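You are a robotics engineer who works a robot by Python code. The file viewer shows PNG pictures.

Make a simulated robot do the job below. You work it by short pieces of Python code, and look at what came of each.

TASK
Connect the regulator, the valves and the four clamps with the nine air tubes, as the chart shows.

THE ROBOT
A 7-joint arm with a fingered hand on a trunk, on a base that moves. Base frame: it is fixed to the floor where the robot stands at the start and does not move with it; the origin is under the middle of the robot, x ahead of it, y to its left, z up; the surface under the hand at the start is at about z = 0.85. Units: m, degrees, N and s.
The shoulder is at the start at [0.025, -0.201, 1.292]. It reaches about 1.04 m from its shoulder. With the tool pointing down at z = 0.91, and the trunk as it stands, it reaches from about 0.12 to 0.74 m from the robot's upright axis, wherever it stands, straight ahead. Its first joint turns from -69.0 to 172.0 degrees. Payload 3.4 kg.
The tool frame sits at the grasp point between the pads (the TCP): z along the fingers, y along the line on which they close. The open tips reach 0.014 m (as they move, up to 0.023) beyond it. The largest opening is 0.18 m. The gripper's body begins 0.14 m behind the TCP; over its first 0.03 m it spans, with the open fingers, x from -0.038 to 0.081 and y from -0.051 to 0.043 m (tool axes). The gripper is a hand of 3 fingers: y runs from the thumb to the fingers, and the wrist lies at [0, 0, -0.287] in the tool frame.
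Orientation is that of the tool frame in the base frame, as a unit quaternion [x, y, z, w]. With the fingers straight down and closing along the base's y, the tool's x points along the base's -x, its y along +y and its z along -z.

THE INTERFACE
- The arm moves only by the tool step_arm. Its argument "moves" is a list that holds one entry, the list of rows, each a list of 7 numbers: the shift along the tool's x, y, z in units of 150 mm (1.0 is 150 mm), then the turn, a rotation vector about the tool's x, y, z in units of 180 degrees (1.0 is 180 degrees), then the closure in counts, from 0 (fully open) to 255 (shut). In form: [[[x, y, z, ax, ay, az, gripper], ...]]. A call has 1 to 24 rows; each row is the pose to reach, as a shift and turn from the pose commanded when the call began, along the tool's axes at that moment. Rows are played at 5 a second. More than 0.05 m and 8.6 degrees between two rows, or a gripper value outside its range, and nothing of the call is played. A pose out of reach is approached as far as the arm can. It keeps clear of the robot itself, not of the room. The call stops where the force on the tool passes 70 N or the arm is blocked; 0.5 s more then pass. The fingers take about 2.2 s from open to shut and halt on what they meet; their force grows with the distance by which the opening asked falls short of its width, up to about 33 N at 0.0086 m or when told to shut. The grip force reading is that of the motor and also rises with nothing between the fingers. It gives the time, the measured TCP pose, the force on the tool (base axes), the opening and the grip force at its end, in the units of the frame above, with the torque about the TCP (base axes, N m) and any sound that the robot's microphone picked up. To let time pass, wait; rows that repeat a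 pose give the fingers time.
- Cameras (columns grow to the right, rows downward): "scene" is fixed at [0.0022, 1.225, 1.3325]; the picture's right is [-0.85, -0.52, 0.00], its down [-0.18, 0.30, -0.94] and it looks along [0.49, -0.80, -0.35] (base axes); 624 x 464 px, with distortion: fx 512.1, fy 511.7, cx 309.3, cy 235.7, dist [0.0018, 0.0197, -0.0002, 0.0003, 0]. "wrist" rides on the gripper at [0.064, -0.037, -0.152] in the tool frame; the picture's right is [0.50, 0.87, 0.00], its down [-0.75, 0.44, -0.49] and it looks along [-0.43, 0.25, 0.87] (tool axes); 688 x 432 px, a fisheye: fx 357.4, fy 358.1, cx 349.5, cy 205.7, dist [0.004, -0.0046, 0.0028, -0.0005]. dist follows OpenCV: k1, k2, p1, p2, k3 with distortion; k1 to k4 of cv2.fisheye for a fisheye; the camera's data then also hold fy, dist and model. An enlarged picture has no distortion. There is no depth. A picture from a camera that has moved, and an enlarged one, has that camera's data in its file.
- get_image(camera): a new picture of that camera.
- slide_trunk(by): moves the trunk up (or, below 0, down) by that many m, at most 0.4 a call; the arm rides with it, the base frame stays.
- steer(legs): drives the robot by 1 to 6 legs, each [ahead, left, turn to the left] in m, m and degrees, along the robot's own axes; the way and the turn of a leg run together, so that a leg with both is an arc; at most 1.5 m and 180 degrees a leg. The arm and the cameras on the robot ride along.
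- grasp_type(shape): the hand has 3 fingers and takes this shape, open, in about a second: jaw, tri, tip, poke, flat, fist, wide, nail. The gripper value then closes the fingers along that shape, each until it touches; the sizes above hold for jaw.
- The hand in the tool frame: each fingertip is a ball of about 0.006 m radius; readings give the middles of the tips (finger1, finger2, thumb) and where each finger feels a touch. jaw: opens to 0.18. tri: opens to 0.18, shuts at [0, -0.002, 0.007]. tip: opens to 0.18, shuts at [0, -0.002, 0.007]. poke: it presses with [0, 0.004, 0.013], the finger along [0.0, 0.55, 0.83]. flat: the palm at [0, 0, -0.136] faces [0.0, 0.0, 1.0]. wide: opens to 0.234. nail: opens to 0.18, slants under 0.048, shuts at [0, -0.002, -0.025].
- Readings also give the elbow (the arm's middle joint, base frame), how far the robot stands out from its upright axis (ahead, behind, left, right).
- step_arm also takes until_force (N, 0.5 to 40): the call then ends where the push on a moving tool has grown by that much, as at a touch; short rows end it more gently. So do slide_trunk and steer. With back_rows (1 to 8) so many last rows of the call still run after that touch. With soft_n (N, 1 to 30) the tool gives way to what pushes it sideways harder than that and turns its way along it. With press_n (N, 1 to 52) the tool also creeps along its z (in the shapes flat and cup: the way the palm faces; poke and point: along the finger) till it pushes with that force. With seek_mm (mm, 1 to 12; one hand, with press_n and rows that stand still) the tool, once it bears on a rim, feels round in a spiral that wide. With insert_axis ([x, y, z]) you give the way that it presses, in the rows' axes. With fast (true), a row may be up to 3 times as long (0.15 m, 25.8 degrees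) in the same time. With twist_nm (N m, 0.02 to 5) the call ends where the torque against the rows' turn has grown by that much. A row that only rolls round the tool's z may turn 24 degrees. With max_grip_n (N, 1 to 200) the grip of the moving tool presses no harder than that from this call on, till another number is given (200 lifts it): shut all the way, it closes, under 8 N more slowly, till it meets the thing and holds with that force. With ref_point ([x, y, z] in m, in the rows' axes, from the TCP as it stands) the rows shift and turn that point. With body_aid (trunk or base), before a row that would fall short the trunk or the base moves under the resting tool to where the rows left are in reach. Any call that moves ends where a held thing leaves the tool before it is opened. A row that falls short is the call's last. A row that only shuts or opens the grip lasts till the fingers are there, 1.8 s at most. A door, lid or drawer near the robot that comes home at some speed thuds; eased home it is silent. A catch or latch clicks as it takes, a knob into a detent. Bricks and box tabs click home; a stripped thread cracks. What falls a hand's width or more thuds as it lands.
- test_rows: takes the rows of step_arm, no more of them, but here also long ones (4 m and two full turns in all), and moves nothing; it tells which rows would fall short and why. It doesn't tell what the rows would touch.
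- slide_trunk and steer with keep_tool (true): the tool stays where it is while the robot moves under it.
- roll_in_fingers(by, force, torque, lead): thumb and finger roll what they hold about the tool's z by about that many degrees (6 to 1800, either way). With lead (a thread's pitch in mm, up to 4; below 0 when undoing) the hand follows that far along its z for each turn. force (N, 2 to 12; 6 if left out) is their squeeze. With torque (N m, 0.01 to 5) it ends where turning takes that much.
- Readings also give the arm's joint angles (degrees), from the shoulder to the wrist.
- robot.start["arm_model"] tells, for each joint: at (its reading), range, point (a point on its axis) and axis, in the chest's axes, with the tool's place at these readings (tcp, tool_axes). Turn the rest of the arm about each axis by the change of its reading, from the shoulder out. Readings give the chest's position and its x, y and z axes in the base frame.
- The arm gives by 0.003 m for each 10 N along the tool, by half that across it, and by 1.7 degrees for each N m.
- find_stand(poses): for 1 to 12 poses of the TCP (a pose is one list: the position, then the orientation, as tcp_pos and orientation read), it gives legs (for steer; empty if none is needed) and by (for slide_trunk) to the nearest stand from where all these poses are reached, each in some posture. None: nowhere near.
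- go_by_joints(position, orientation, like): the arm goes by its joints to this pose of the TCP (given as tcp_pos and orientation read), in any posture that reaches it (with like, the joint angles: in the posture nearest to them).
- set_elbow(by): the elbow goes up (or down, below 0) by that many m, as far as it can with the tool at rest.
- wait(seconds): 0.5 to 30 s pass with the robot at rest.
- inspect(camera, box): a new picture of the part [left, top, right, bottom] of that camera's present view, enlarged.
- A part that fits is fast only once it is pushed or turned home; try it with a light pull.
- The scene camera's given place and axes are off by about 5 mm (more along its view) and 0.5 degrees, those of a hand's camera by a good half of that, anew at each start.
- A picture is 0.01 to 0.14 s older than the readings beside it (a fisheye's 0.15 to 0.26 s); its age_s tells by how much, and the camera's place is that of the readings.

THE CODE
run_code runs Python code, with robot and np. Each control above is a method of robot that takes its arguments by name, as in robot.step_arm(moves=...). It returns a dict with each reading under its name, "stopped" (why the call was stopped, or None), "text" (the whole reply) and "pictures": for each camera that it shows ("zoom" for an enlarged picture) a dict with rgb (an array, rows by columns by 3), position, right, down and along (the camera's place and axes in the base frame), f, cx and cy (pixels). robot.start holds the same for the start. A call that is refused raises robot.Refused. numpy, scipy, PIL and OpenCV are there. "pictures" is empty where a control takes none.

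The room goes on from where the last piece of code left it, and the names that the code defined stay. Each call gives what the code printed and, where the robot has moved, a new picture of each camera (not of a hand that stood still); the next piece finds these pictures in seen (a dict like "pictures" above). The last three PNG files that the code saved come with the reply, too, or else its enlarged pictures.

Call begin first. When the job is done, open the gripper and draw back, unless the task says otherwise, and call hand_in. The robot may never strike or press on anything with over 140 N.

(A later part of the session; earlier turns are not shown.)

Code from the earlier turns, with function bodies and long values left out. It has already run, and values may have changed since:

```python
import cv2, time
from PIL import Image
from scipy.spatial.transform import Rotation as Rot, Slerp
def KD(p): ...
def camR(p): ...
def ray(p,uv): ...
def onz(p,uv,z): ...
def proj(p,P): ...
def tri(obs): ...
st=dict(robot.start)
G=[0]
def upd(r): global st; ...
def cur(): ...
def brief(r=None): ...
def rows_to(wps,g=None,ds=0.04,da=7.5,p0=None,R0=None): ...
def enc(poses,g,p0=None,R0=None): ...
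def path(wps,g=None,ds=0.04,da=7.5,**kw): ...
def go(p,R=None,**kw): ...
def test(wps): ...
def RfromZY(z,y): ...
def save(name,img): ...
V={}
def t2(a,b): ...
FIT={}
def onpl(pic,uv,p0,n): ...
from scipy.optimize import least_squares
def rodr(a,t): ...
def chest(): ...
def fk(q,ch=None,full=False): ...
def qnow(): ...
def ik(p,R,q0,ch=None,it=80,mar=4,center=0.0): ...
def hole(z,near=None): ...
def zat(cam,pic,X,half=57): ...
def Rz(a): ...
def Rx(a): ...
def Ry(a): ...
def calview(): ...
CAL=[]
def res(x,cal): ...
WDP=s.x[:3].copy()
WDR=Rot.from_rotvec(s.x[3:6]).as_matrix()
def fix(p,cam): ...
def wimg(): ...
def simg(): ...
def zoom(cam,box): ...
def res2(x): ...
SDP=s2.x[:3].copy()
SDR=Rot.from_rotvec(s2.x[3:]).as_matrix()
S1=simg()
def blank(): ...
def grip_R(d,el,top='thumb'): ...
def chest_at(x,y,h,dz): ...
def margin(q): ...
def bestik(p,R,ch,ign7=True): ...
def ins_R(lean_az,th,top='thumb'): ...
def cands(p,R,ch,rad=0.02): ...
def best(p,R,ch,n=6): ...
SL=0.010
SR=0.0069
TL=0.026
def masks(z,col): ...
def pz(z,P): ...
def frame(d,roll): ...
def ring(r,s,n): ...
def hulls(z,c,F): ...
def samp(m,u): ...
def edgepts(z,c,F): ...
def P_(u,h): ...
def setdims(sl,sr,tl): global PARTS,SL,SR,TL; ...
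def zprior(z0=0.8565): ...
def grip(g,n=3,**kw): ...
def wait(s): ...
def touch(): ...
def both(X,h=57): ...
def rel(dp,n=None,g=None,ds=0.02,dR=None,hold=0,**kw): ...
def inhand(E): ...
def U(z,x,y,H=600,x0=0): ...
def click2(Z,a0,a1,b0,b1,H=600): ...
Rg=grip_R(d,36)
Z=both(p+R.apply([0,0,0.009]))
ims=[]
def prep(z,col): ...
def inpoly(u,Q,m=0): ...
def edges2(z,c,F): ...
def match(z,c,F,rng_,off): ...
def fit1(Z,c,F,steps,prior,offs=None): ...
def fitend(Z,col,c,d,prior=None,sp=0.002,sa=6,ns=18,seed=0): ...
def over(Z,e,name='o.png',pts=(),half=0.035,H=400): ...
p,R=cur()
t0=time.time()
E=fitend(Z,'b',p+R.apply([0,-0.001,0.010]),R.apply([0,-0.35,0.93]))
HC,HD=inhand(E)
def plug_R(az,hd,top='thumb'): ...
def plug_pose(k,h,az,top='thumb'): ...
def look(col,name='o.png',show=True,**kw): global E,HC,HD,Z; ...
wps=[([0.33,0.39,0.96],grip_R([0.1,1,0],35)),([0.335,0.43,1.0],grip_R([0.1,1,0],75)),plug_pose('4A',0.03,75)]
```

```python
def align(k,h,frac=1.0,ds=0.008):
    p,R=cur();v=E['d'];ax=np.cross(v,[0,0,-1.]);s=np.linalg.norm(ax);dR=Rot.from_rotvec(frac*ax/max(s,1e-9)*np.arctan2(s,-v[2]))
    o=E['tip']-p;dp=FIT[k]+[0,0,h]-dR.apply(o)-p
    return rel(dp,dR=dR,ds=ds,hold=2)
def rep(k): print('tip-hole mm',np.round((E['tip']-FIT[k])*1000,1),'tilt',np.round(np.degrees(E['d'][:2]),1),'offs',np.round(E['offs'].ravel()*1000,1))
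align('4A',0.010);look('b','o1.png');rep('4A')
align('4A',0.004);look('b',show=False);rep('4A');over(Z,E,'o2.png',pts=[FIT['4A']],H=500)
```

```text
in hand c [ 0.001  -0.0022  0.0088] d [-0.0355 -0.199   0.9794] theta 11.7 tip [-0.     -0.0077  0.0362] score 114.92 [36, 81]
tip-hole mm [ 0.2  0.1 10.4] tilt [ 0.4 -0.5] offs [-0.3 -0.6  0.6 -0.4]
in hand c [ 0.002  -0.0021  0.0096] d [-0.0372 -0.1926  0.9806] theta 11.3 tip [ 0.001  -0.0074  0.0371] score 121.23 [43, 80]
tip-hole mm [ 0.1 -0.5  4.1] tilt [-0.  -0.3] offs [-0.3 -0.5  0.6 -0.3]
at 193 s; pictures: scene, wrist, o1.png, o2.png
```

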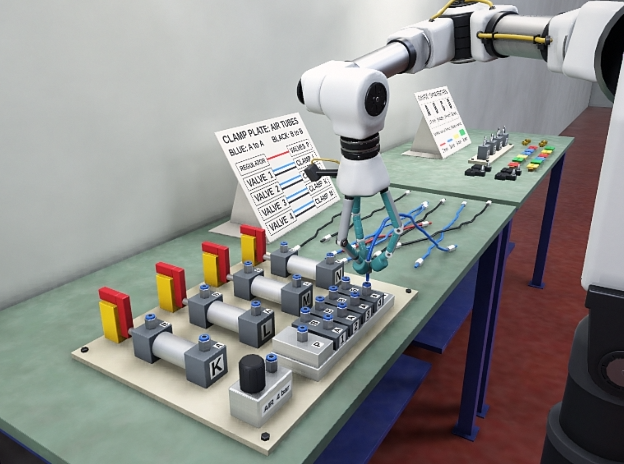

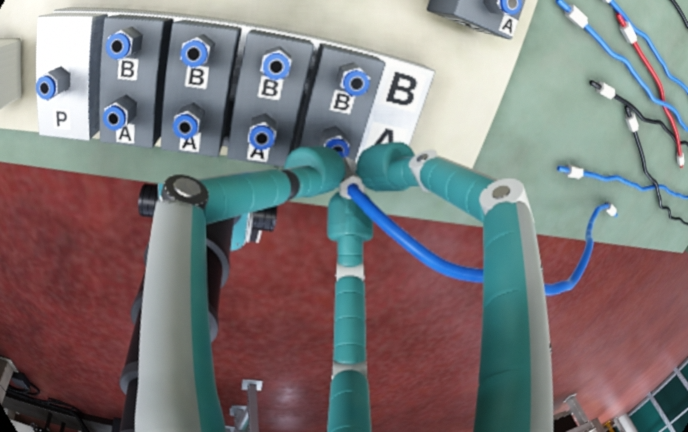

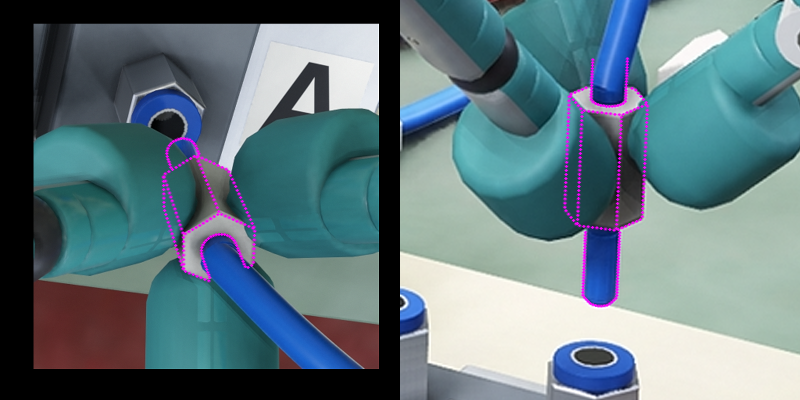

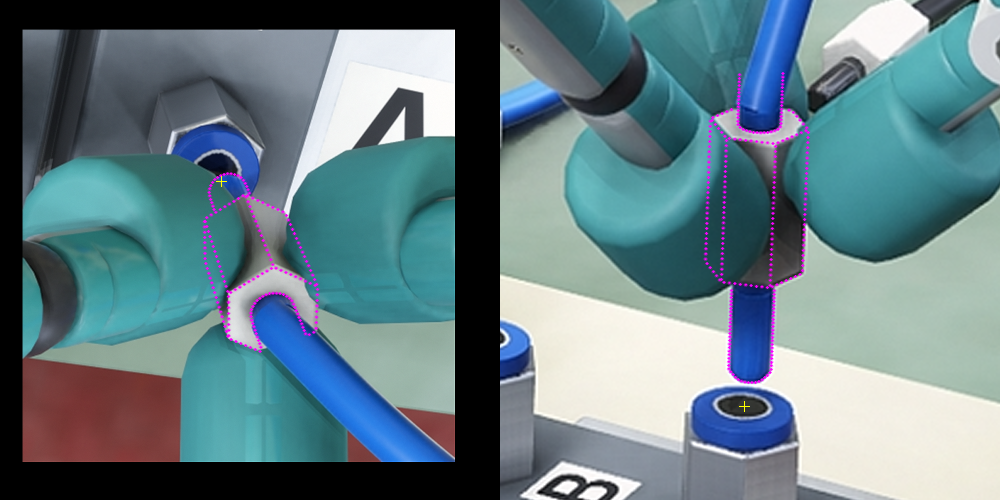

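```python
WOFF=np.zeros(3);USED=set()
def fix(p,cam):
    q=dict(p);C=camR(p);dp,dR=(WDP,WDR) if cam=='wrist' else (SDP,SDR)
    q['position']=np.array(p['position'])+C@dp+(WOFF if cam=='wrist' else 0);C2=C@dR
    q['right'],q['down'],q['along']=C2.T;q['cam']=cam;return q
def reg(k,nmax=6,sig=0.002):
    global WOFF
    w=wimg();O=[]
    for n in sorted(FIT,key=lambda n:np.linalg.norm(FIT[n]-FIT[k])):
        X=FIT[n]
        if n in USED or (X-w['position'])@w['along']<0.08 or np.linalg.norm(X-FIT[k])>0.2: continue
        u=proj(w,X)
        if not(60<u[0]<628 and 12<u[1]<420): continue
        z=zat('wrist',w,X);b=hole(z,pz(z,X));dep=(X-z['position'])@z['along']
        if b and b[0]/z['f']*dep<0.005 and 0.0065<max(b[2])/z['f']*dep<0.0105:
            O.append((n,ray(z,b[1]),z['position']))
        if len(O)>=nmax:break
    if not O: print('reg: none');return
    f=lambda x:np.r_[np.concatenate([np.cross(d,FIT[n]-o-x)/(0.0002+0.004*np.linalg.norm(FIT[n]-FIT[k])) for n,d,o in O]),x/sig]
    s=least_squares(f,np.zeros(3),loss='soft_l1',x_scale=1e-3);WOFF=WOFF+s.x
    print('reg',[o[0] for o in O],'WOFF',np.round(WOFF*1000,1),'res',[round(float(np.linalg.norm(np.cross(d,FIT[n]-o-s.x)))*1000,1) for n,d,o in O])
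reg('4A');look('b',show=False);rep('4A');over(Z,E,'o2.png',pts=[FIT['4A']],H=500);blank0=np.zeros((2,2,3))
```

```text
reg ['4B', '3A', '3B', '2A', '2B'] WOFF [-0.9 -1.   0.6] res [0.0, 0.0, 0.0, 0.1, 0.2]
in hand c [ 0.0018 -0.0013  0.0095] d [-0.037  -0.1961  0.9799] theta 11.5 tip [ 0.0008 -0.0068  0.0369] score 122.6 [42, 80]
tip-hole mm [-0.2 -1.   4.3] tilt [ 0.1 -0.1] offs [ 0.   0.1 -0.   0. ]
at 193 s; pictures: o2.png
```

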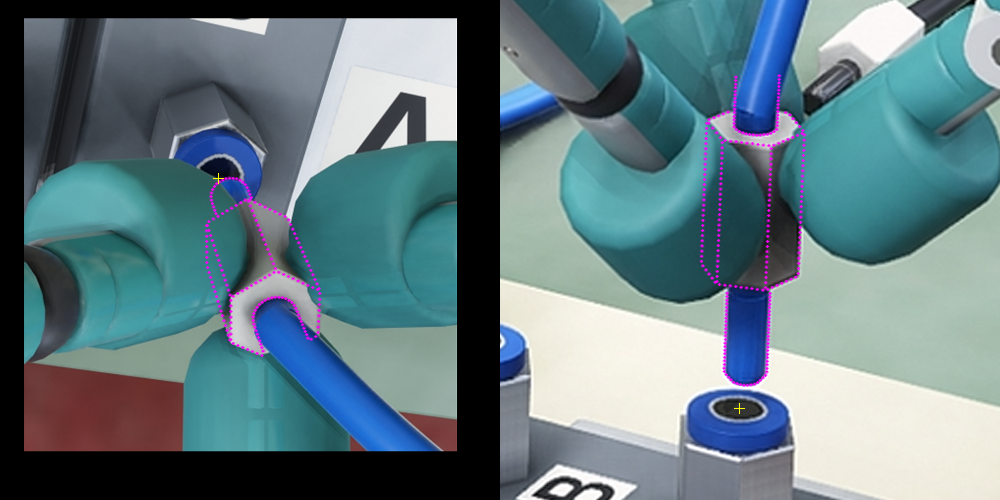

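```python
align('4A',0.003);look('b',show=False);rep('4A')
for i in range(9):
    r=rel([0,0,-0.002],n=1,hold=2);print(i,r['tcp_pos'],r['force'],[l for l in r['text'].split('\n') if 'mean' in l or 'sound' in l or 'heard' in l or 'click' in l])
    if r['force'][2]>10:break
print(r['text'])
look('b',show=False);rep('4A');over(Z,E,'o2.png',pts=[FIT['4A']],H=500)
```

```text
in hand c [ 0.0006 -0.0007  0.0092] d [-0.0385 -0.1966  0.9797] theta 11.6 tip [-0.0005 -0.0062  0.0367] score 121.31 [44, 77]
tip-hole mm [-0.4  0.3  3.5] tilt [-0.  -0.1] offs [-0.  0.  0. -0.]
0 [0.3444, 0.4777, 0.9648] [0.3, 0.1, -1.0] ['mean force: [0.08, -0.02, -0.3]']
1 [0.3439, 0.477, 0.9619] [0.2, 0.2, -0.7] ['mean force: [0.11, 0.3, -0.19]']
2 [0.343, 0.4759, 0.9611] [0.3, 0.3, 0.2] ['mean force: [0.31, -0.39, 0.13]']
3 [0.3438, 0.4779, 0.9589] [-1.6, -0.1, 2.6] ['mean force: [-0.14, 0.39, 1.59]']
4 [0.343, 0.4773, 0.957] [0.2, -1.1, 3.4] ['mean force: [-0.01, 0.31, 2.91]']
5 [0.3438, 0.4773, 0.9555] [-0.1, -1.3, 3.1] ['mean force: [-0.08, 0.44, 3.56]']
6 [0.3437, 0.477, 0.9532] [-0.3, 0.4, 5.3] ['mean force: [-0.14, 0.2, 5.24]']
7 [0.3434, 0.4784, 0.9535] [-0.8, -0.9, 8.8] ['mean force: [-0.41, -1.15, 7.94]']
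8 [0.3417, 0.4785, 0.9528] [-0.1, -0.6, 11.4] ['mean force: [-0.37, -0.39, 9.86]']
time: 200.6
tcp_pos: [0.3417, 0.4785, 0.9528]
orientation: [0.986, -0.133, 0.007, 0.101]
force: [-0.1, -0.6, 11.4]
mean force: [-0.37, -0.39, 9.86]
torque: [0.0, 0.01, -0.03]
gripper_width: 0.0173
finger_force: 24.9
shape: tri
fingertips: [[0.0078, 0.005, 0.0052], [-0.0071, 0.0044, 0.0051], [0.0, -0.01, 0.0044]]
touch: [[0.0065, 0.0031, 0.0046], [-0.0042, 0.0027, 0.004], [0.0001, -0.0078, 0.0046]]
joint angles: [95.9, 39.7, -108.6, 116.4, -95.2, 86.2, 2.1]
elbow: [0.2981, 0.2038, 1.3324]
joints allow a turn about the tool's z of: [170.0, -170.0]
trunk travel left (down, up): [-0.42, 0.122]
robot x, y, heading: [-0.04, 0.6245, -0.1]
stands out: [0.497, 0.279, 0.254, 0.505]
chest position: [-0.0354, 0.6189, 1.3131]
chest axes: [[0.9999, -0.0001, -0.0115], [0.0002, 1.0, 0.0035], [0.0115, -0.0035, 0.9999]]
in hand c [ 0.0028 -0.0007  0.0093] d [-0.0226 -0.1579  0.9872] theta 9.2 tip [ 0.0021 -0.0051  0.037 ] score 93.55 [42, 52]
tip-hole mm [  0.4  -0.1 -10.3] tilt [ 0.4 -2.5] offs [-0.1 -0.1  0.2 -0. ]
at 201 s; pictures: scene, wrist, o2.png
```

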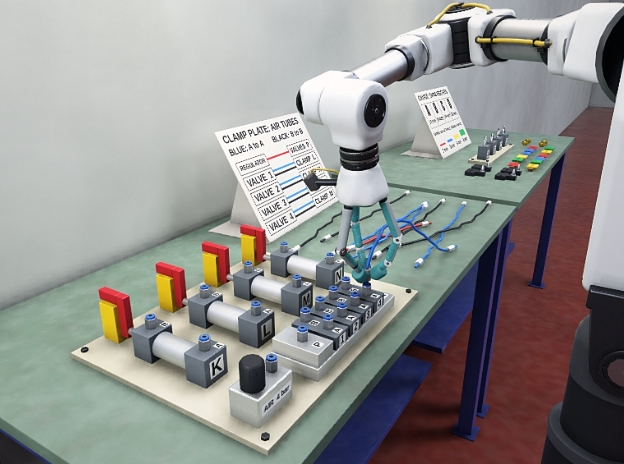

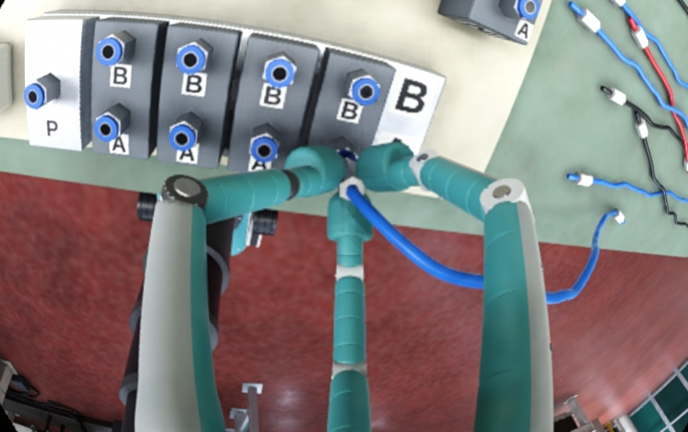

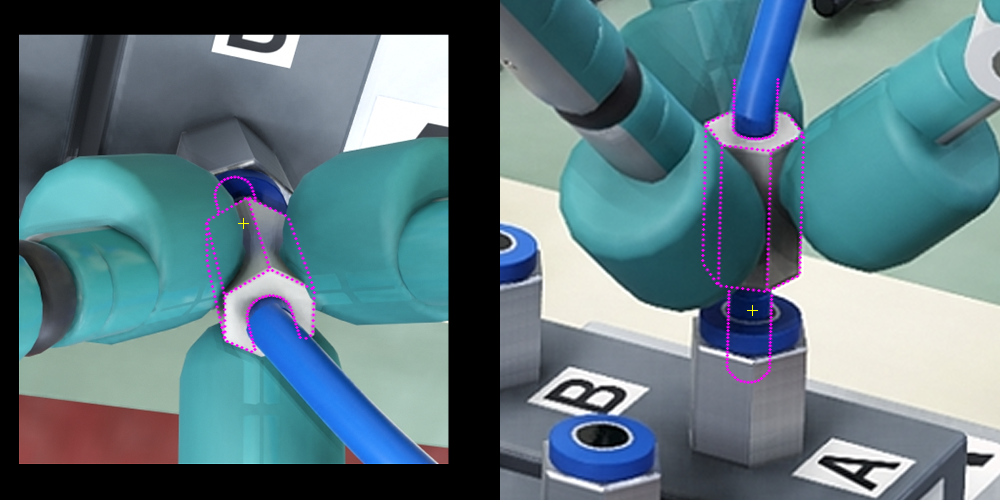

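```python
KNOWN=('time','tcp_pos','orientation','force','torque','gripper_width','finger_force','shape','fingertips','touch','joint','elbow','trunk','robot x','stands','chest','mean force')
def extra(r=None): return [l for l in (r or st)['text'].split('\n') if not l.startswith(KNOWN)]
def mf(r=None): r=r or st;return r.get('mean force',r['force'])
grip(255,2,max_grip_n=33)
for i in range(7):
    r=rel([0,0,-0.0015],n=1,hold=2);look('b',show=False,ns=3);print(i,r['tcp_pos'],mf(),r['finger_force'],extra());rep('4A')
    if mf()[2]>24:break
print(touch());over(Z,E,'o2.png',pts=[FIT['4A']],H=500)
```

```text
in hand c [-0.0002 -0.0004  0.0069] d [-0.0231 -0.1847  0.9825] theta 10.7 tip [-0.0009 -0.0056  0.0345] score 87.68 [43, 46]
0 [0.3436, 0.4774, 0.9492] [-1.07, 0.04, 7.76] 33.5 []
tip-hole mm [ -0.5   0.6 -11.7] tilt [ 0.8 -1. ] offs [ 0.2  0.5 -0.5  0.3]
in hand c [ 0.0009 -0.0005  0.0081] d [-0.0137 -0.1765  0.9842] theta 10.2 tip [ 0.0005 -0.0055  0.0357] score 88.92 [41, 48]
1 [0.3432, 0.4775, 0.9477] [0.17, -0.21, 7.77] 32.7 ['heard: snap']
tip-hole mm [  0.4  -0.1 -14.3] tilt [ 1.2 -1.7] offs [-0.1 -0.1  0.1 -0. ]
in hand c [ 0.0005 -0.0011  0.0087] d [-0.0173 -0.1717  0.985 ] theta 9.9 tip [ 0.     -0.0059  0.0363] score 89.57 [42, 48]
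2 [0.3437, 0.4773, 0.9473] [-0.01, -1.1, 7.95] 32.6 []
tip-hole mm [  0.5   0.1 -15.4] tilt [ 0.8 -1.9] offs [-0.1 -0.2  0.3 -0.1]
in hand c [ 0.0005 -0.0009  0.0085] d [-0.0161 -0.1775  0.984 ] theta 10.3 tip [ 0.0001 -0.0059  0.036 ] score 92.4 [42, 51]
3 [0.3436, 0.4772, 0.9468] [-0.18, -0.05, 11.19] 32.3 []
tip-hole mm [  0.5   0.  -15.6] tilt [ 1.  -1.6] offs [-0.1 -0.2  0.3 -0.1]
in hand c [0.0009 0.0012 0.0078] d [-0.0202 -0.1742  0.9845] theta 10.1 tip [ 0.0003 -0.0037  0.0353] score 92.68 [42, 50]
4 [0.3441, 0.4785, 0.9455] [-0.82, -1.13, 13.72] 33.1 []
tip-hole mm [  0.6  -0.6 -15.8] tilt [ 0.7 -1.7] offs [-0. -0.  0.  0.]
in hand c [0.0008 0.0011 0.0075] d [-0.022  -0.1753  0.9843] theta 10.2 tip [ 0.0002 -0.0038  0.0351] score 89.94 [41, 49]
5 [0.344, 0.4785, 0.9452] [-0.61, -0.78, 16.88] 32.9 []
tip-hole mm [  0.5  -0.5 -15.9] tilt [ 0.8 -1.6] offs [-0.  -0.   0.1 -0. ]
in hand c [-0.0002  0.0005  0.0067] d [-0.0204 -0.2065  0.9782] theta 12.0 tip [-0.0008 -0.0053  0.0341] score 95.48 [48, 48]
6 [0.3438, 0.4784, 0.9453] [0.01, -0.51, 19.21] 33.2 []
tip-hole mm [ -0.2   1.3 -15.2] tilt [1.4 0.1] offs [-0. -0.  0.  0.]
['mean force: [0.01, -0.51, 19.21]', 'fingertips: [[0.0083, 0.006, 0.0055], [-0.0072, 0.0065, 0.0047], [-0.0002, -0.0066, 0.0024]]', 'touch: [[0.0053, 0.0049, 0.0044], [-0.0046, 0.0039, 0.0036], [0.0, -0.0049, 0.0042]]']
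at 206 s; pictures: scene, wrist, o2.png
```

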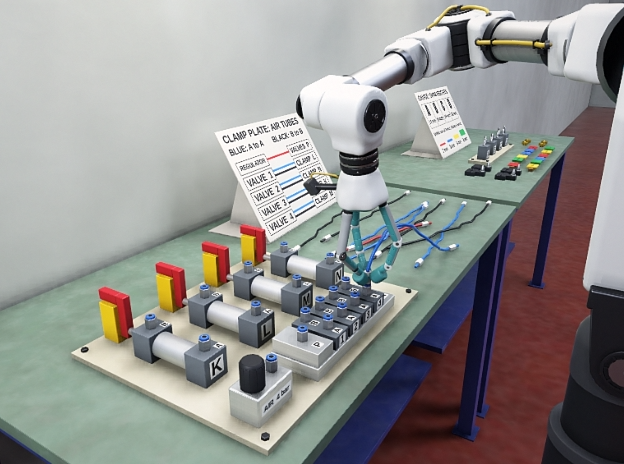

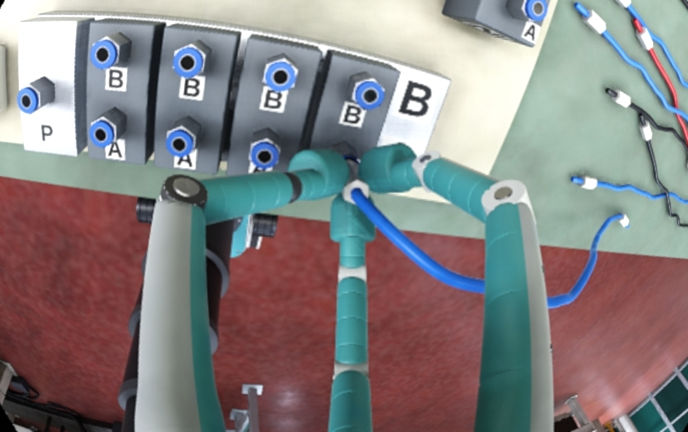

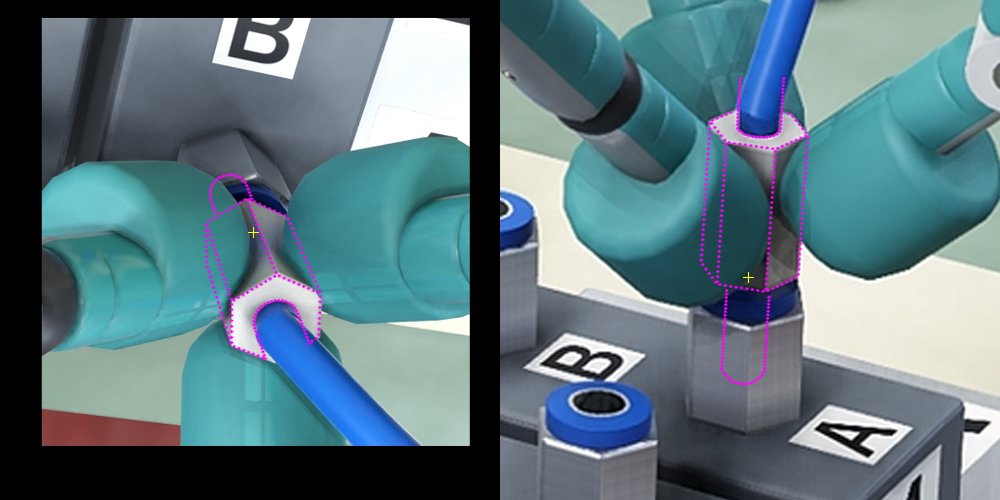

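```python
rel([0,0,0.005],n=2,hold=2);print(mf())
for i in range(5):
    rel([0,0,0.0012],n=1,hold=2);print(mf(),extra())
    if mf()[2]<-4:break
look('b',show=False,ns=3);rep('4A')
rel([0,0,-0.002],n=1,hold=1);print(mf())
USED.add('4A')
grip(205,4);rel([0,0.004,0.04],ds=0.01);rel([0.0,0.05,0.08],ds=0.02);brief()
z=zoom('scene',[300,170,500,330]);save('a.png',z['rgb'])
```

```text
[0.04, -0.07, 9.72]
[-0.04, -1.31, 6.38] []
[0.71, 0.12, 4.01] []
[0.21, -0.38, 1.44] []
[1.49, -0.56, -1.34] []
[1.77, -0.23, -4.66] []
in hand c [0.0001 0.0001 0.007 ] d [-0.0028 -0.2226  0.9749] theta 12.9 tip [ 0.     -0.0061  0.0343] score 88.22 [43, 46]
tip-hole mm [ -0.3   1.  -14.7] tilt [2.2 0.9] offs [ 0.2  0.3 -0.3  0.2]
[0.4, -0.2, -1.6]
t 216.0 pos [0.3436, 0.5314, 1.0668] q [0.986, -0.132, 0.005, 0.101] F [0.1, 0.6, 0.7] T [0.01, 0.0, 0.0] w 0.0356 ff 0.1 stop None J [104.7, 32.8, -100.8, 114.2, -81.7, 94.1, 5.1]
at 216 s; pictures: scene, wrist, a.png
```

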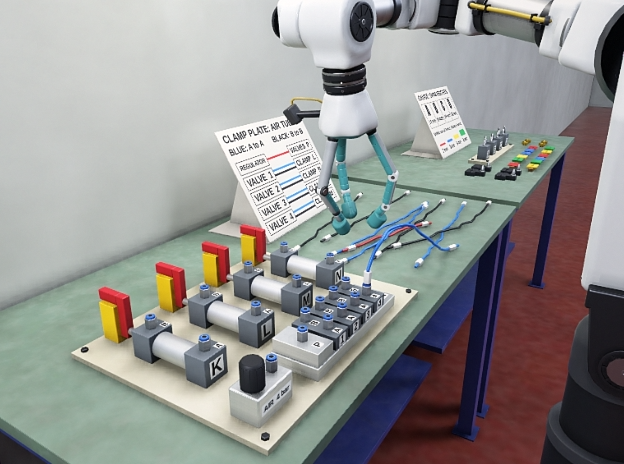

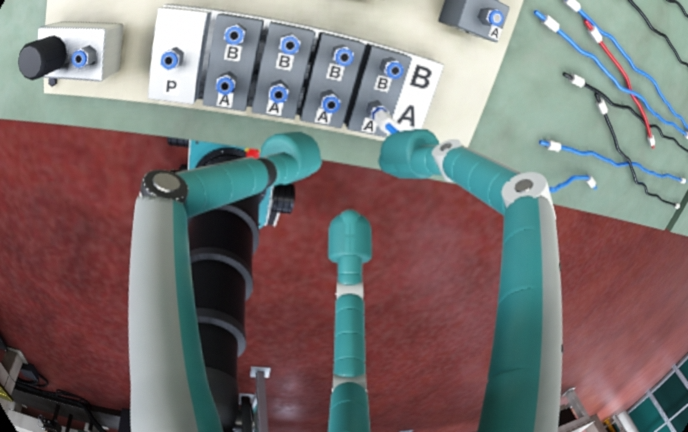

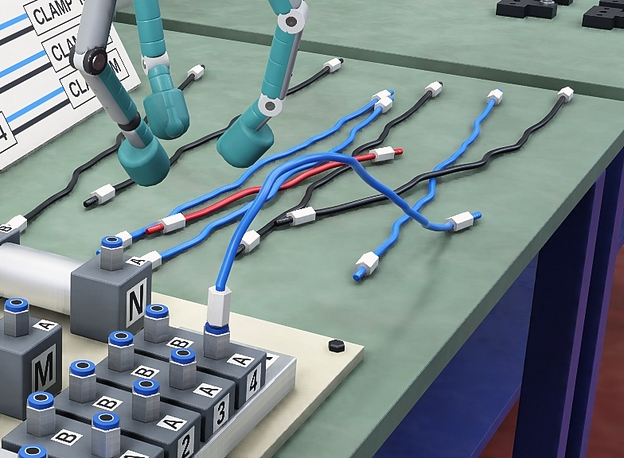

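```python
WOFF=np.zeros(3)
Rv=grip_R([0,1,0],80)
path([([0.40,0.50,1.13],cur()[1]),([0.45,0.2,1.12],Rv)],g=0);brief()
Rv=RfromZY([0.3,0.15,-1],[0,-1,0])
path([([0.47,0.13,1.05],Rv)]);wait(1);brief()
w=wimg();save('a.png',cv2.resize(w['rgb'],None,fx=2,fy=2,interpolation=cv2.INTER_CUBIC))
```

```text
t 219.3 pos [0.4478, 0.1999, 1.1187] q [0.996, -0.001, 0.001, -0.089] F [0.3, 0.4, -0.6] T [0.01, 0.0, 0.0] w 0.1802 ff 0.1 stop None J [105.7, 75.4, -96.9, 86.4, -77.1, 95.7, -77.8]
t 221.5 pos [0.4704, 0.1288, 1.0498] q [0.987, 0.012, 0.143, -0.071] F [0.3, -1.1, -0.7] T [0.02, -0.01, 0.02] w 0.1802 ff 0.1 stop None J [98.4, 87.0, -97.6, 90.8, -82.5, 73.2, -88.8]
at 222 s; pictures: scene, wrist, a.png
```

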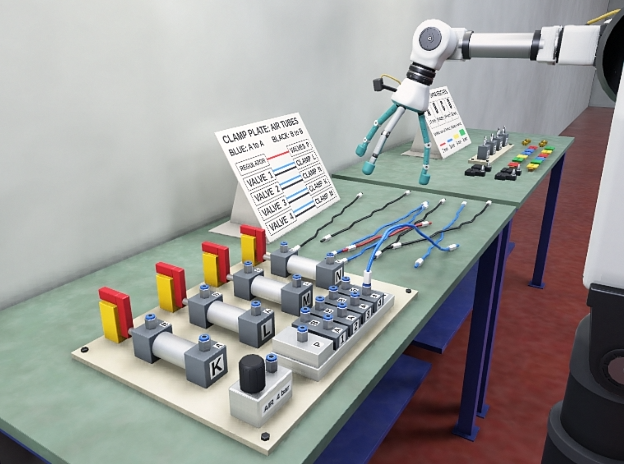

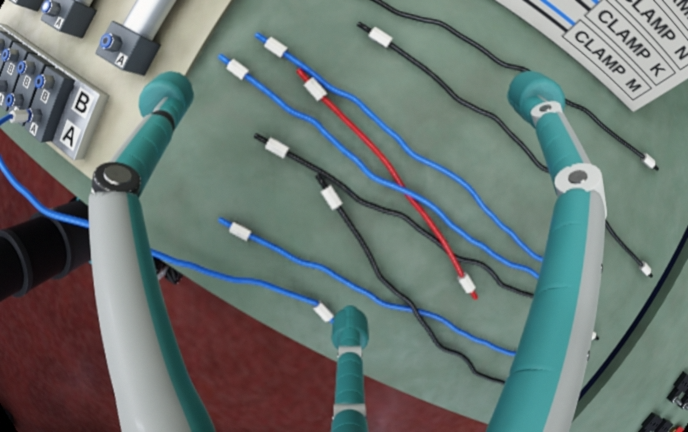

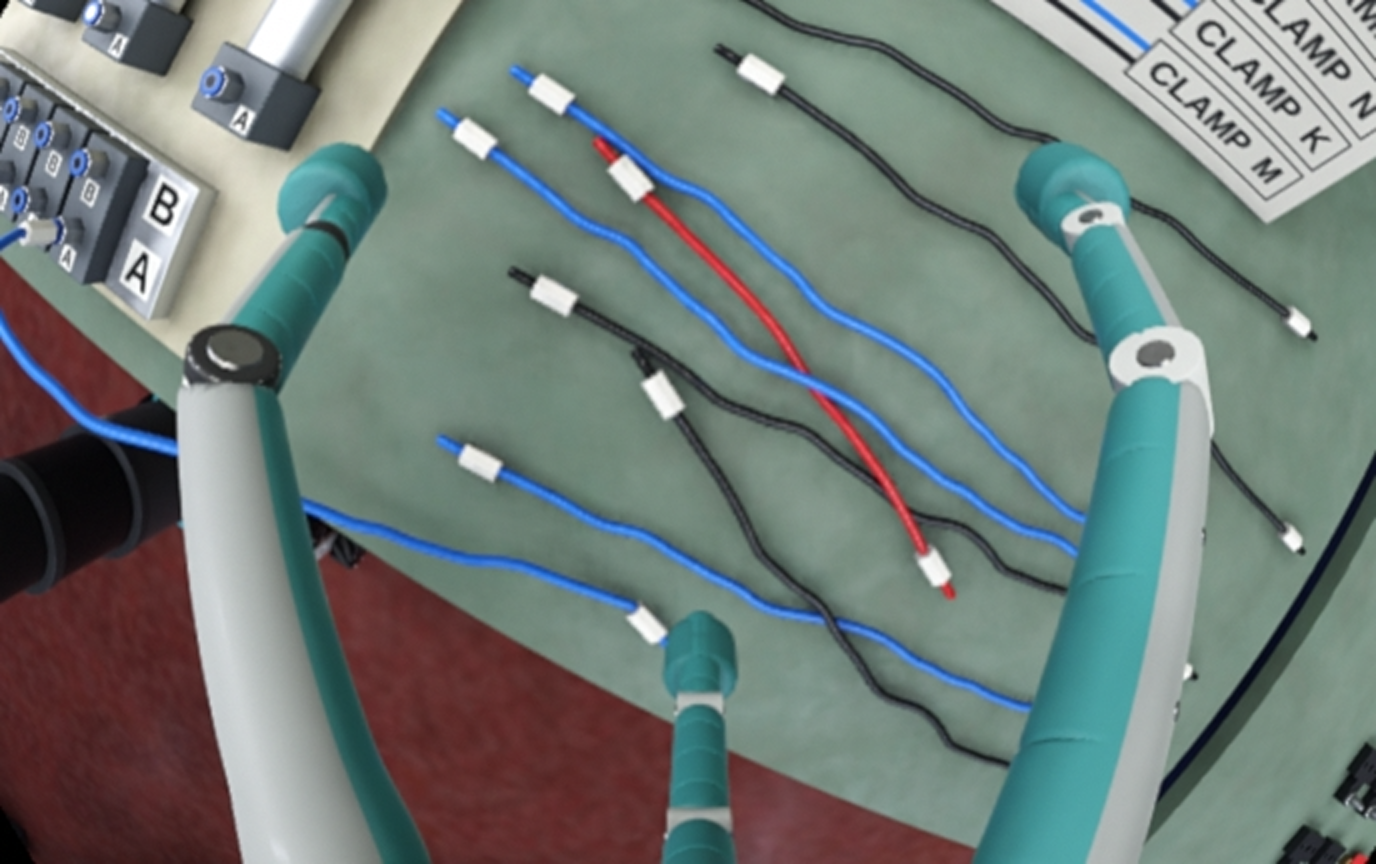

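```python
def h2(u): return np.array(u,float)/2-0.25
EN={}
def findend(w,name,col,uc,ut,z=0.8565,scene=True,**kw):
    c=onz(w,uc,z);t=onz(w,ut,z);Z=[zat('wrist',w,c+0.3*(t-c))]+([zat('scene',S1,c,52)] if scene else [])
    e=fitend(Z,col,c,t-c,prior=lambda c,d:np.array([(c[2]-z)*0.4,d[2]*0.002]),**kw);EN[name]=e;print(name,e['c'],e['d'],e['n'],np.round(e['offs'].ravel()*1000,1));over(Z,e,'tmp.png',H=200);return np.array(Image.open('tmp.png'))
ims=[findend(w,n,n[0],h2(a),h2(b)) for n,a,b in [('b2',(480,463),(440,440)),('k1',(661,394),(637,351)),('k2',(554,295),(510,272)),('b3',(475,137),(439,114)),('r',(630,178),(597,141)),('b4',(551,93),(513,70)),('k3',(761,75),(716,49))]]
ims.append(ims[0]*0);save('a.png',np.vstack([np.hstack(ims[i:i+2]) for i in range(0,8,2)]))
def plen(w,pts): P=onz(w,[h2(p) for p in pts],0.855);return round(np.linalg.norm(np.diff(P,axis=0),axis=1).sum(),3)
wt1=fix(V['t1'],'wrist');wt2=fix(V['t2'],'wrist')
print('k2',plen(wt2,[(272,55),(420,120),(480,155),(555,175),(620,225),(680,240),(770,305),(830,325),(985,422)]))
print('b3',plen(wt2,[(357,141),(500,210),(560,222),(660,280),(740,340),(820,370),(890,435),(930,455),(1010,517)]))
print('b4',plen(wt2,[(323,137),(460,220),(510,245),(620,320),(680,370),(755,400),(840,468),(880,485),(960,541)]))
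print('k3',plen(wt1,[(376,305),(520,380),(585,420),(640,440),(690,480),(735,492),(810,540),(870,560),(972,619)]))
print('k4',plen(wt1,[(455,501),(600,550),(690,570),(760,597),(800,600),(870,628),(920,630),(1026,663)]))
print('b2',plen(wt1,[(519,59),(620,95),(690,130),(750,143),(860,205),(930,258),(1010,285),(1075,345),(1150,360),(1255,408)]))
print('red',plen(wt2,[(617,155),(690,260),(760,340),(800,395),(912,503)]))
```

```text
b2 [0.3473 0.191  0.8576] [-0.0577  0.9983  0.0029] [145, 66] [-0.  -0.1  0.1 -0.1]
k1 [0.4306 0.1238 0.8581] [ 0.4476  0.8941 -0.0133] [115, 92] [-0.1 -0.1  0.1 -0.2]
k2 [0.4462 0.1988 0.8579] [-0.0188  0.9997 -0.0122] [145, 43] [-0.1 -0.2  0.2 -0.2]
b3 [0.4966 0.2783 0.8582] [0.1316 0.9913 0.0099] [162, 32] [-0.  -0.3  0.3 -0.1]
r [0.5181 0.1953 0.8583] [0.3073 0.9516 0.0037] [147, 90] [-0.1 -0.3  0.3 -0.2]
b4 [0.5362 0.2544 0.8583] [0.0984 0.9951 0.005 ] [149, 24] [-0.1 -0.2  0.2 -0.2]
k3 [0.6002 0.1671 0.8585] [ 0.0434  0.9991 -0.0016] [141, 80] [-0.1 -0.   0.1 -0.3]
k2 0.554
b3 0.553
b4 0.555
k3 0.555
k4 0.556
b2 0.63
red 0.33
at 222 s; pictures: tmp.png, a.png
```

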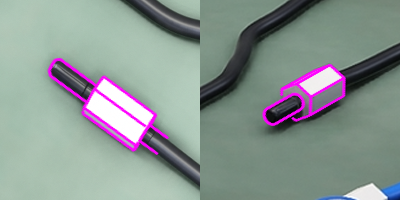

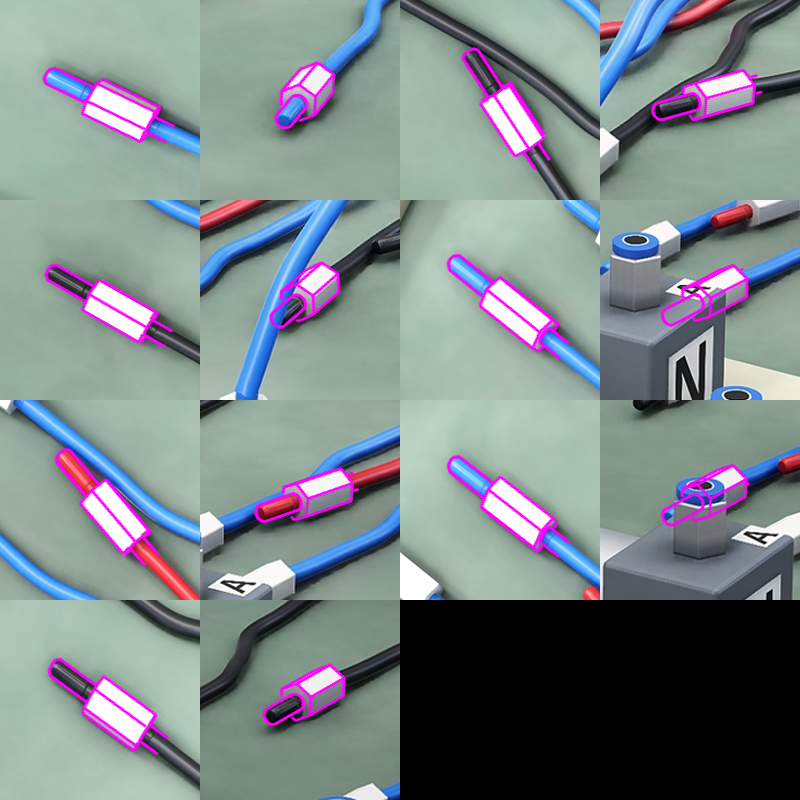

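```python
def pre_table(e,col,el=35,s=-0.005,top='thumb',g=215,h=0.012):
    global Rg,dflat,E,Z
    dflat=e['d']*[1,1,0];dflat/=np.linalg.norm(dflat);Rg=grip_R(dflat,el,top);R0=grip_R(dflat,el)
    pin=e['c']+s*dflat;pin[2]=0.8565
    pf=pin-R0.apply([0,0.006,0.007])
    path([(pf+[0,0,0.06],Rg)],g=g);go(pf+[0,0,h+0.003],Rg,ds=0.02);wait(0.5)
    Z=[zat('wrist',wimg(),e['c'])];E=fitend(Z,col,e['c'],e['d'],prior=lambda c,d:np.array([(c[2]-0.857)*3,d[2]*0.002]));inhand(E)
    p,R=cur();pin=E['c']+s*dflat;dp=(pin-R0.apply([0,0.006,0.007])-p)*[1,1,0];print('corr',dp)
    over(Z,E,'o1.png',pts=[p+R.apply(f) for f in st['fingertips']]);return dp
grip(200,2)
dp=pre_table(EN['k2'],'k');brief()
```

```text
in hand c [-0.0025  0.0128  0.0202] d [ 0.0023 -0.5931  0.8051] theta 36.4 tip [-0.0025 -0.0038  0.0427] score 94.1 [94]
corr [-0.0026  0.0018 -0.    ]
t 227.8 pos [0.4484, 0.1903, 0.8791] q [0.887, 0.008, -0.004, -0.461] F [0.5, -0.5, 0.0] T [0.02, 0.0, -0.03] w 0.0289 ff 0.0 stop None J [65.2, 63.8, -110.7, 44.3, -17.2, 86.9, -135.3]
at 228 s; pictures: scene, wrist, o1.png
```

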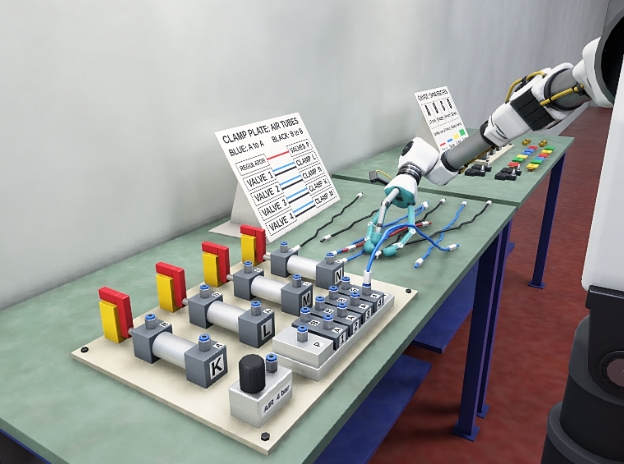

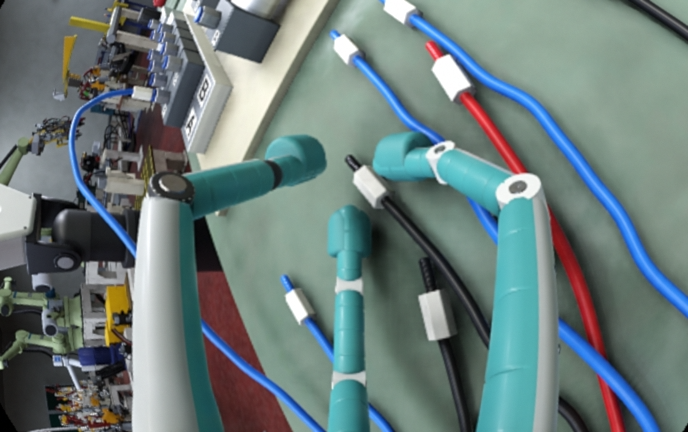

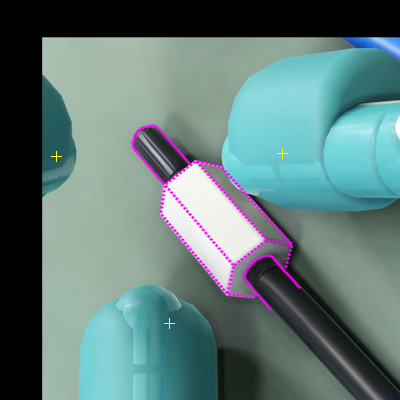

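```python
sa=0.493;ca=np.sqrt(1-sa*sa);al=np.array([-0.866*sa,0.5*sa,ca]);rt=np.array([0.5,0.866,0]);CR0=np.c_[rt,np.cross(al,rt),al];CP0=np.array([0.0636,-0.0367,-0.1523])
print(np.mean([np.degrees(Rot.from_matrix(c['R'].as_matrix().T@c['cR']@CR0.T).as_rotvec()) for c in CAL],0),np.mean([c['R'].inv().apply(c['cp']-c['p']) for c in CAL],0))
CR1=CR0@WDR;CP1=CP0+CR0@WDP
def tcam(z):
    R=Rot.from_matrix(camR(z)@CR1.T);return z['position']-R.apply(CP1),R
p,R=tcam(Z[0]);print(p,cur()[0])
r_=0.0198;T3=[[0.866*r_,0.5*r_,0.007],[-0.866*r_,0.5*r_,0.007],[0,-r_,0.007]]
print(st['fingertips'])
z=zoom('wrist',[290,110,410,230]);im=z['rgb'].copy()
for f in T3:
    X=p+R.apply(f);u=pz(z,X);cv2.circle(im,(int(u[0]),int(u[1])),int(0.005*z['f']/((X-z['position'])@z['along'])),(255,255,0),1)
save('a.png',im)
```

```text
[0.0748 0.0221 0.0199] [ 0.0633 -0.0366 -0.1527]
[0.4466 0.1921 0.8809] [0.4484 0.1903 0.8791]
[[0.0183, 0.0098, 0.0073], [-0.0173, 0.0102, 0.0069], [0.0004, -0.0207, 0.0067]]
at 228 s; pictures: a.png
```

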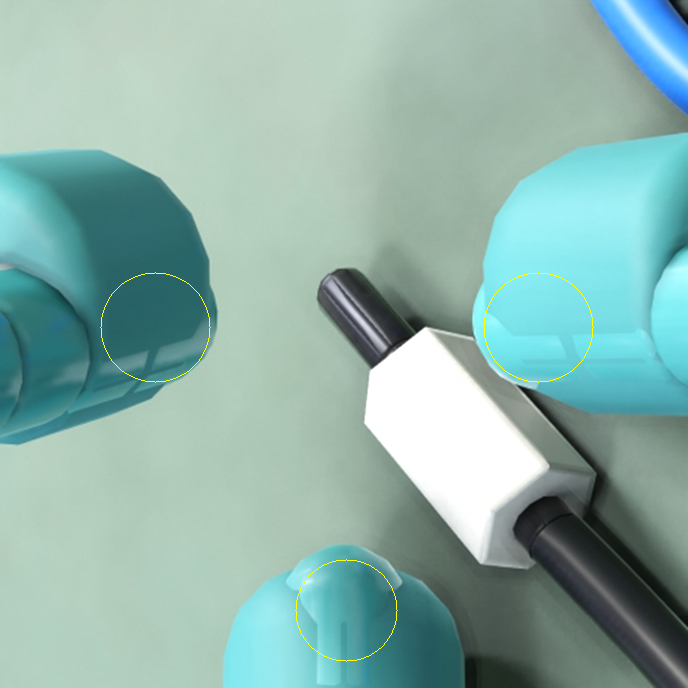

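```python
def inhand(E,z=None):
    p,R=tcam(z or Z[0]);c=R.inv().apply(E['c']-p);d=R.inv().apply(E['d']);print('in hand c',c,'d',d,'theta',round(np.degrees(np.arccos(d[2])),1),'n',E['n']);return c,d
def ft():
    t=[l for l in st['text'].split('\n') if l.startswith('touch')];print('g',G[0],'w',st['gripper_width'],'ff',st['finger_force'],'F',mf(),'tips',np.round(np.array(st['fingertips'])*1000).astype(int).tolist(),t)
el=35;R0=grip_R(dflat,el);p,R=tcam(Z[0]);dp=(E['c']-0.005*dflat-R0.apply([0,0.0099,0.007])-p)*[1,1,0];print(dp)
rel(dp+[0,0,-0.005]);rel([0,0,-0.014],ds=0.001,until_force=2);ft()
v=R0.apply([0,1,0])
rel(v*0.0038,n=6,g=236,hold=2,max_grip_n=6);ft()
rel(v*0.0008,n=2,g=250,hold=3);ft()
rel([0,0,0.025],ds=0.004,hold=2);ft()
HC=np.array([0,0.002,0.011]);HD=np.array([0,-0.5,0.86]);look('k',sa=10)
```

```text
[-0.0008  0.0023 -0.    ]
STOP stopped in row 9: the force on the tool changed by as much as was asked; the commanded pos
g 215 w 0.0273 ff 0.1 F [-0.6, 0.0, 1.3] tips [[17, 10, 8], [-18, 10, 7], [0, -21, 7]] ['touch: [[0.0239, 0.0185, 0.0079], [-0.019, 0.0149, 0.0127], -]']
g 236 w 0.0143 ff 0.2 F [0.25, 0.23, 1.48] tips [[13, 7, 7], [-13, 7, 8], [0, -13, 7]] ['touch: [[0.0126, 0.0115, 0.0081], [-0.0133, 0.0108, 0.0078], -]']
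g 250 w 0.012 ff 5.9 F [-0.04, -0.18, 2.36] tips [[9, 2, 6], [-9, 2, 6], [0, -6, 6]] ['touch: [[0.0055, 0.0031, 0.0071], [-0.0047, 0.0027, 0.0077], [0.0001, -0.002, 0.006]]']
g 250 w 0.0095 ff 5.9 F [0.04, -0.01, -0.61] tips [[9, 2, 6], [-9, 2, 6], [0, -5, 4]] ['touch: [[0.0051, 0.0041, 0.0092], [-0.0046, 0.0035, 0.0071], -]']
in hand c [-0.0001  0.0048  0.0123] d [-0.0076 -0.6681  0.744 ] theta 41.9 n [42, 13]
at 237 s; pictures: scene, wrist, o.png
```

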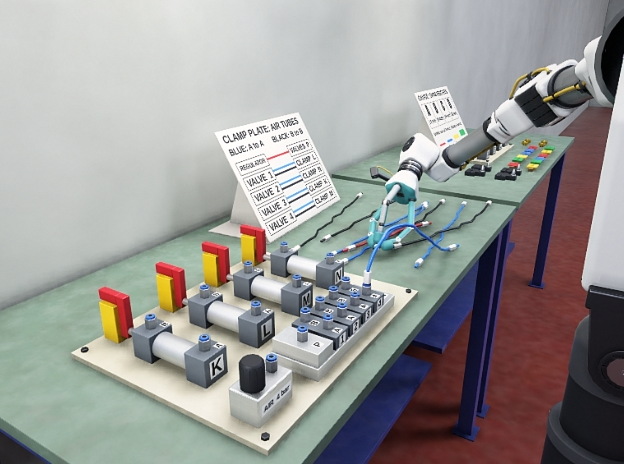

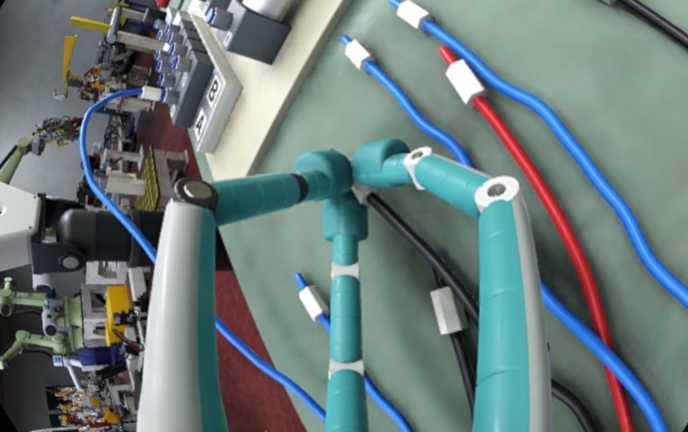

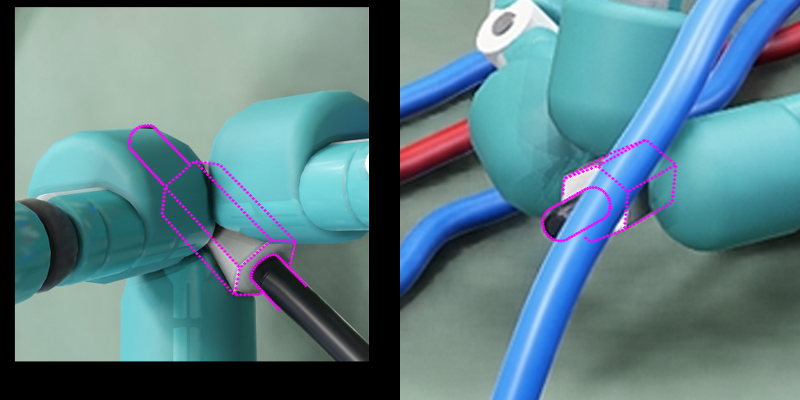

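```python
def edge_y(x): return 0.3307-0.0148*(x-0.2984)
def wlook(col,c,d,name=None,prior=None,**kw):
    global Z,E
    Z=[zat('wrist',wimg(),c+0.006*d)];E=fitend(Z,col,c,d,prior=prior,**kw)
    if name: over(Z,E,name)
    return E
p,R=tcam(Z[0]);c=p+R.apply(HC)
tgt=np.array([0.445,edge_y(0.445)-0.004,0.8665])
rel((tgt-c)*[1,1,0],ds=0.012,hold=1);ft();look('k','o1.png');print(E['c'],E['d'])
rel(tgt-E['c'],ds=0.003,hold=2);ft()
grip(212,4);wait(0.5)
Z=both(tgt);E=fitend(Z,'k',tgt,[0,1,0.1]);inhand(E);print(E['c'],E['d']);over(Z,E,'o2.png')
```

```text
g 250 w 0.0095 ff 6.2 F [-0.3, 0.5, 0.0] tips [[9, 2, 6], [-9, 2, 6], [0, -5, 4]] ['touch: [[0.0046, 0.0036, 0.0086], [-0.0047, 0.0034, 0.0088], -]']
in hand c [0.0008 0.0043 0.011 ] d [-0.0109 -0.6801  0.733 ] theta 42.9 n [39, 54]
[0.4451 0.3244 0.8805] [-0.0287  0.9905  0.1346]
g 250 w 0.0095 ff 5.9 F [0.01, -0.28, 0.17] tips [[9, 2, 6], [-9, 2, 6], [0, -5, 4]] ['touch: [[0.0049, 0.0042, 0.0088], [-0.0047, 0.0032, 0.0088], -]']
in hand c [0.0006 0.0047 0.01  ] d [ 0.0068 -0.6717  0.7408] theta 42.2 n [126, 58]
[0.4452 0.3247 0.867 ] [-0.0113  0.9921  0.1246]
at 243 s; pictures: scene, wrist, o1.png, o2.png
```

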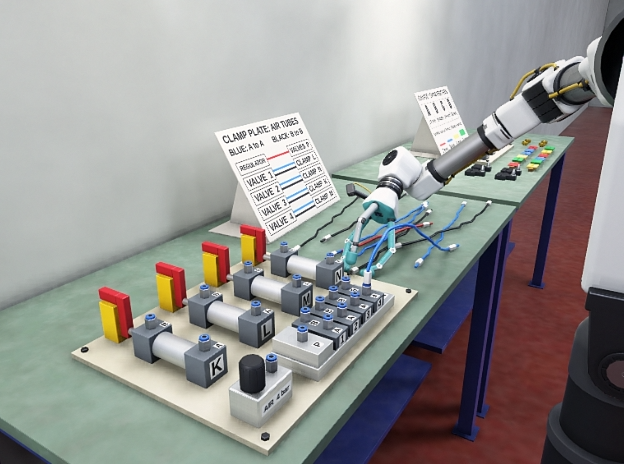

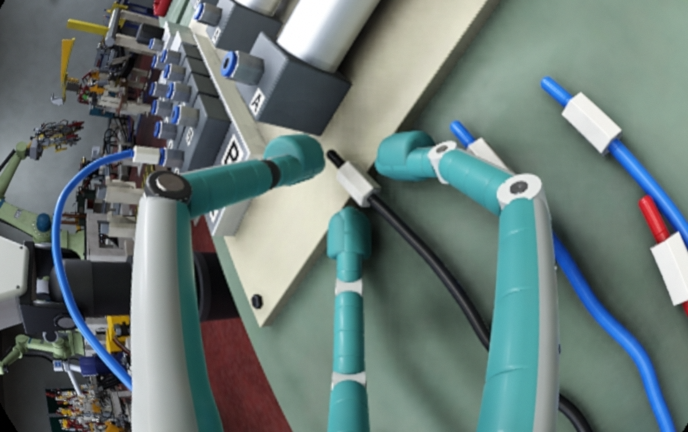

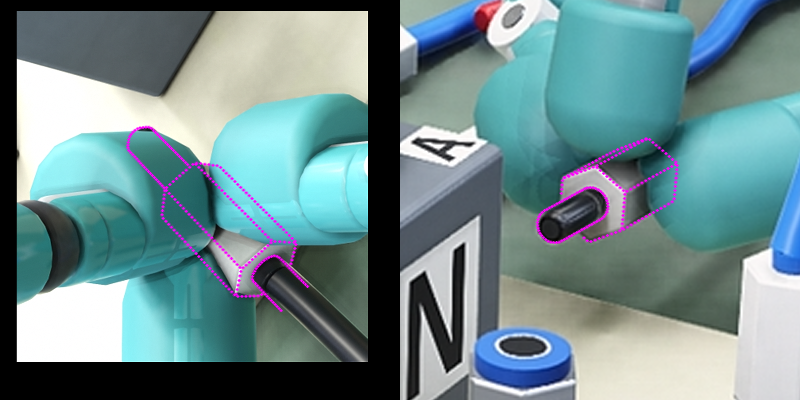

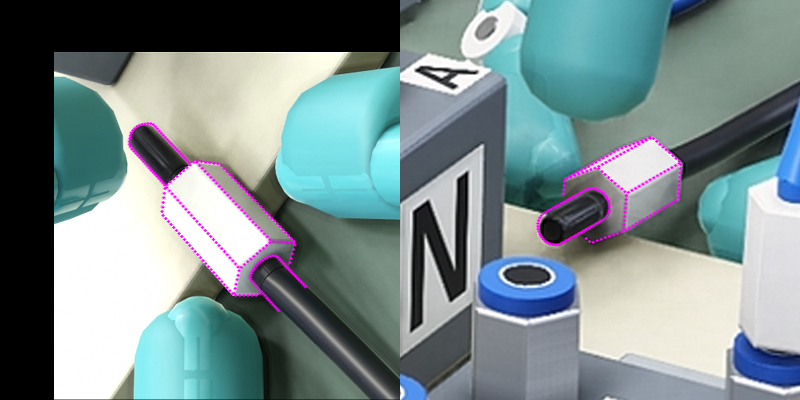

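```python
def chuck(col,want=(0,-0.0016,0.0106),top='thumb',lift=(0,-0.002,0.025)):
    global HC,HD
    p,R=tcam(Z[0]);Rt=Rz({'thumb':0,'f1':-120,'f2':120}[top]);dp=E['c']-(R*Rt.inv()).apply(want)-p;print('to chuck',dp)
    rel(dp,ds=0.002,until_force=3)
    grip(232,4,max_grip_n=15);grip(250,3);ft()
    rel(lift,ds=0.005,hold=1);grip(255,3,max_grip_n=28);ft()
    HC=Rt.inv().apply([0,-0.002,0.0095]);HD=Rt.inv().apply([0,-0.28,0.96]);look(col,sa=7)
chuck('k')
```

```text
to chuck [ 0.0007 -0.0041 -0.0048]
g 250 w 0.0129 ff 15.1 F [0.29, 0.13, 0.8] tips [[9, 5, 8], [-9, 5, 7], [0, -8, 5]] ['touch: [[0.006, 0.0042, 0.0054], [-0.007, 0.0041, 0.0053], [0.0002, -0.0049, 0.0074]]']
g 255 w 0.0131 ff 28.4 F [-0.14, 0.23, 0.21] tips [[8, 6, 5], [-9, 6, 6], [1, -6, 4]] ['touch: [[0.0063, 0.0051, 0.0064], [-0.007, 0.0049, 0.0055], [0.0004, -0.0029, 0.0052]]']
in hand c [-0.0004  0.      0.011 ] d [-0.0006 -0.4807  0.8769] theta 28.7 n [54, 57]
at 250 s; pictures: scene, wrist, o.png
```

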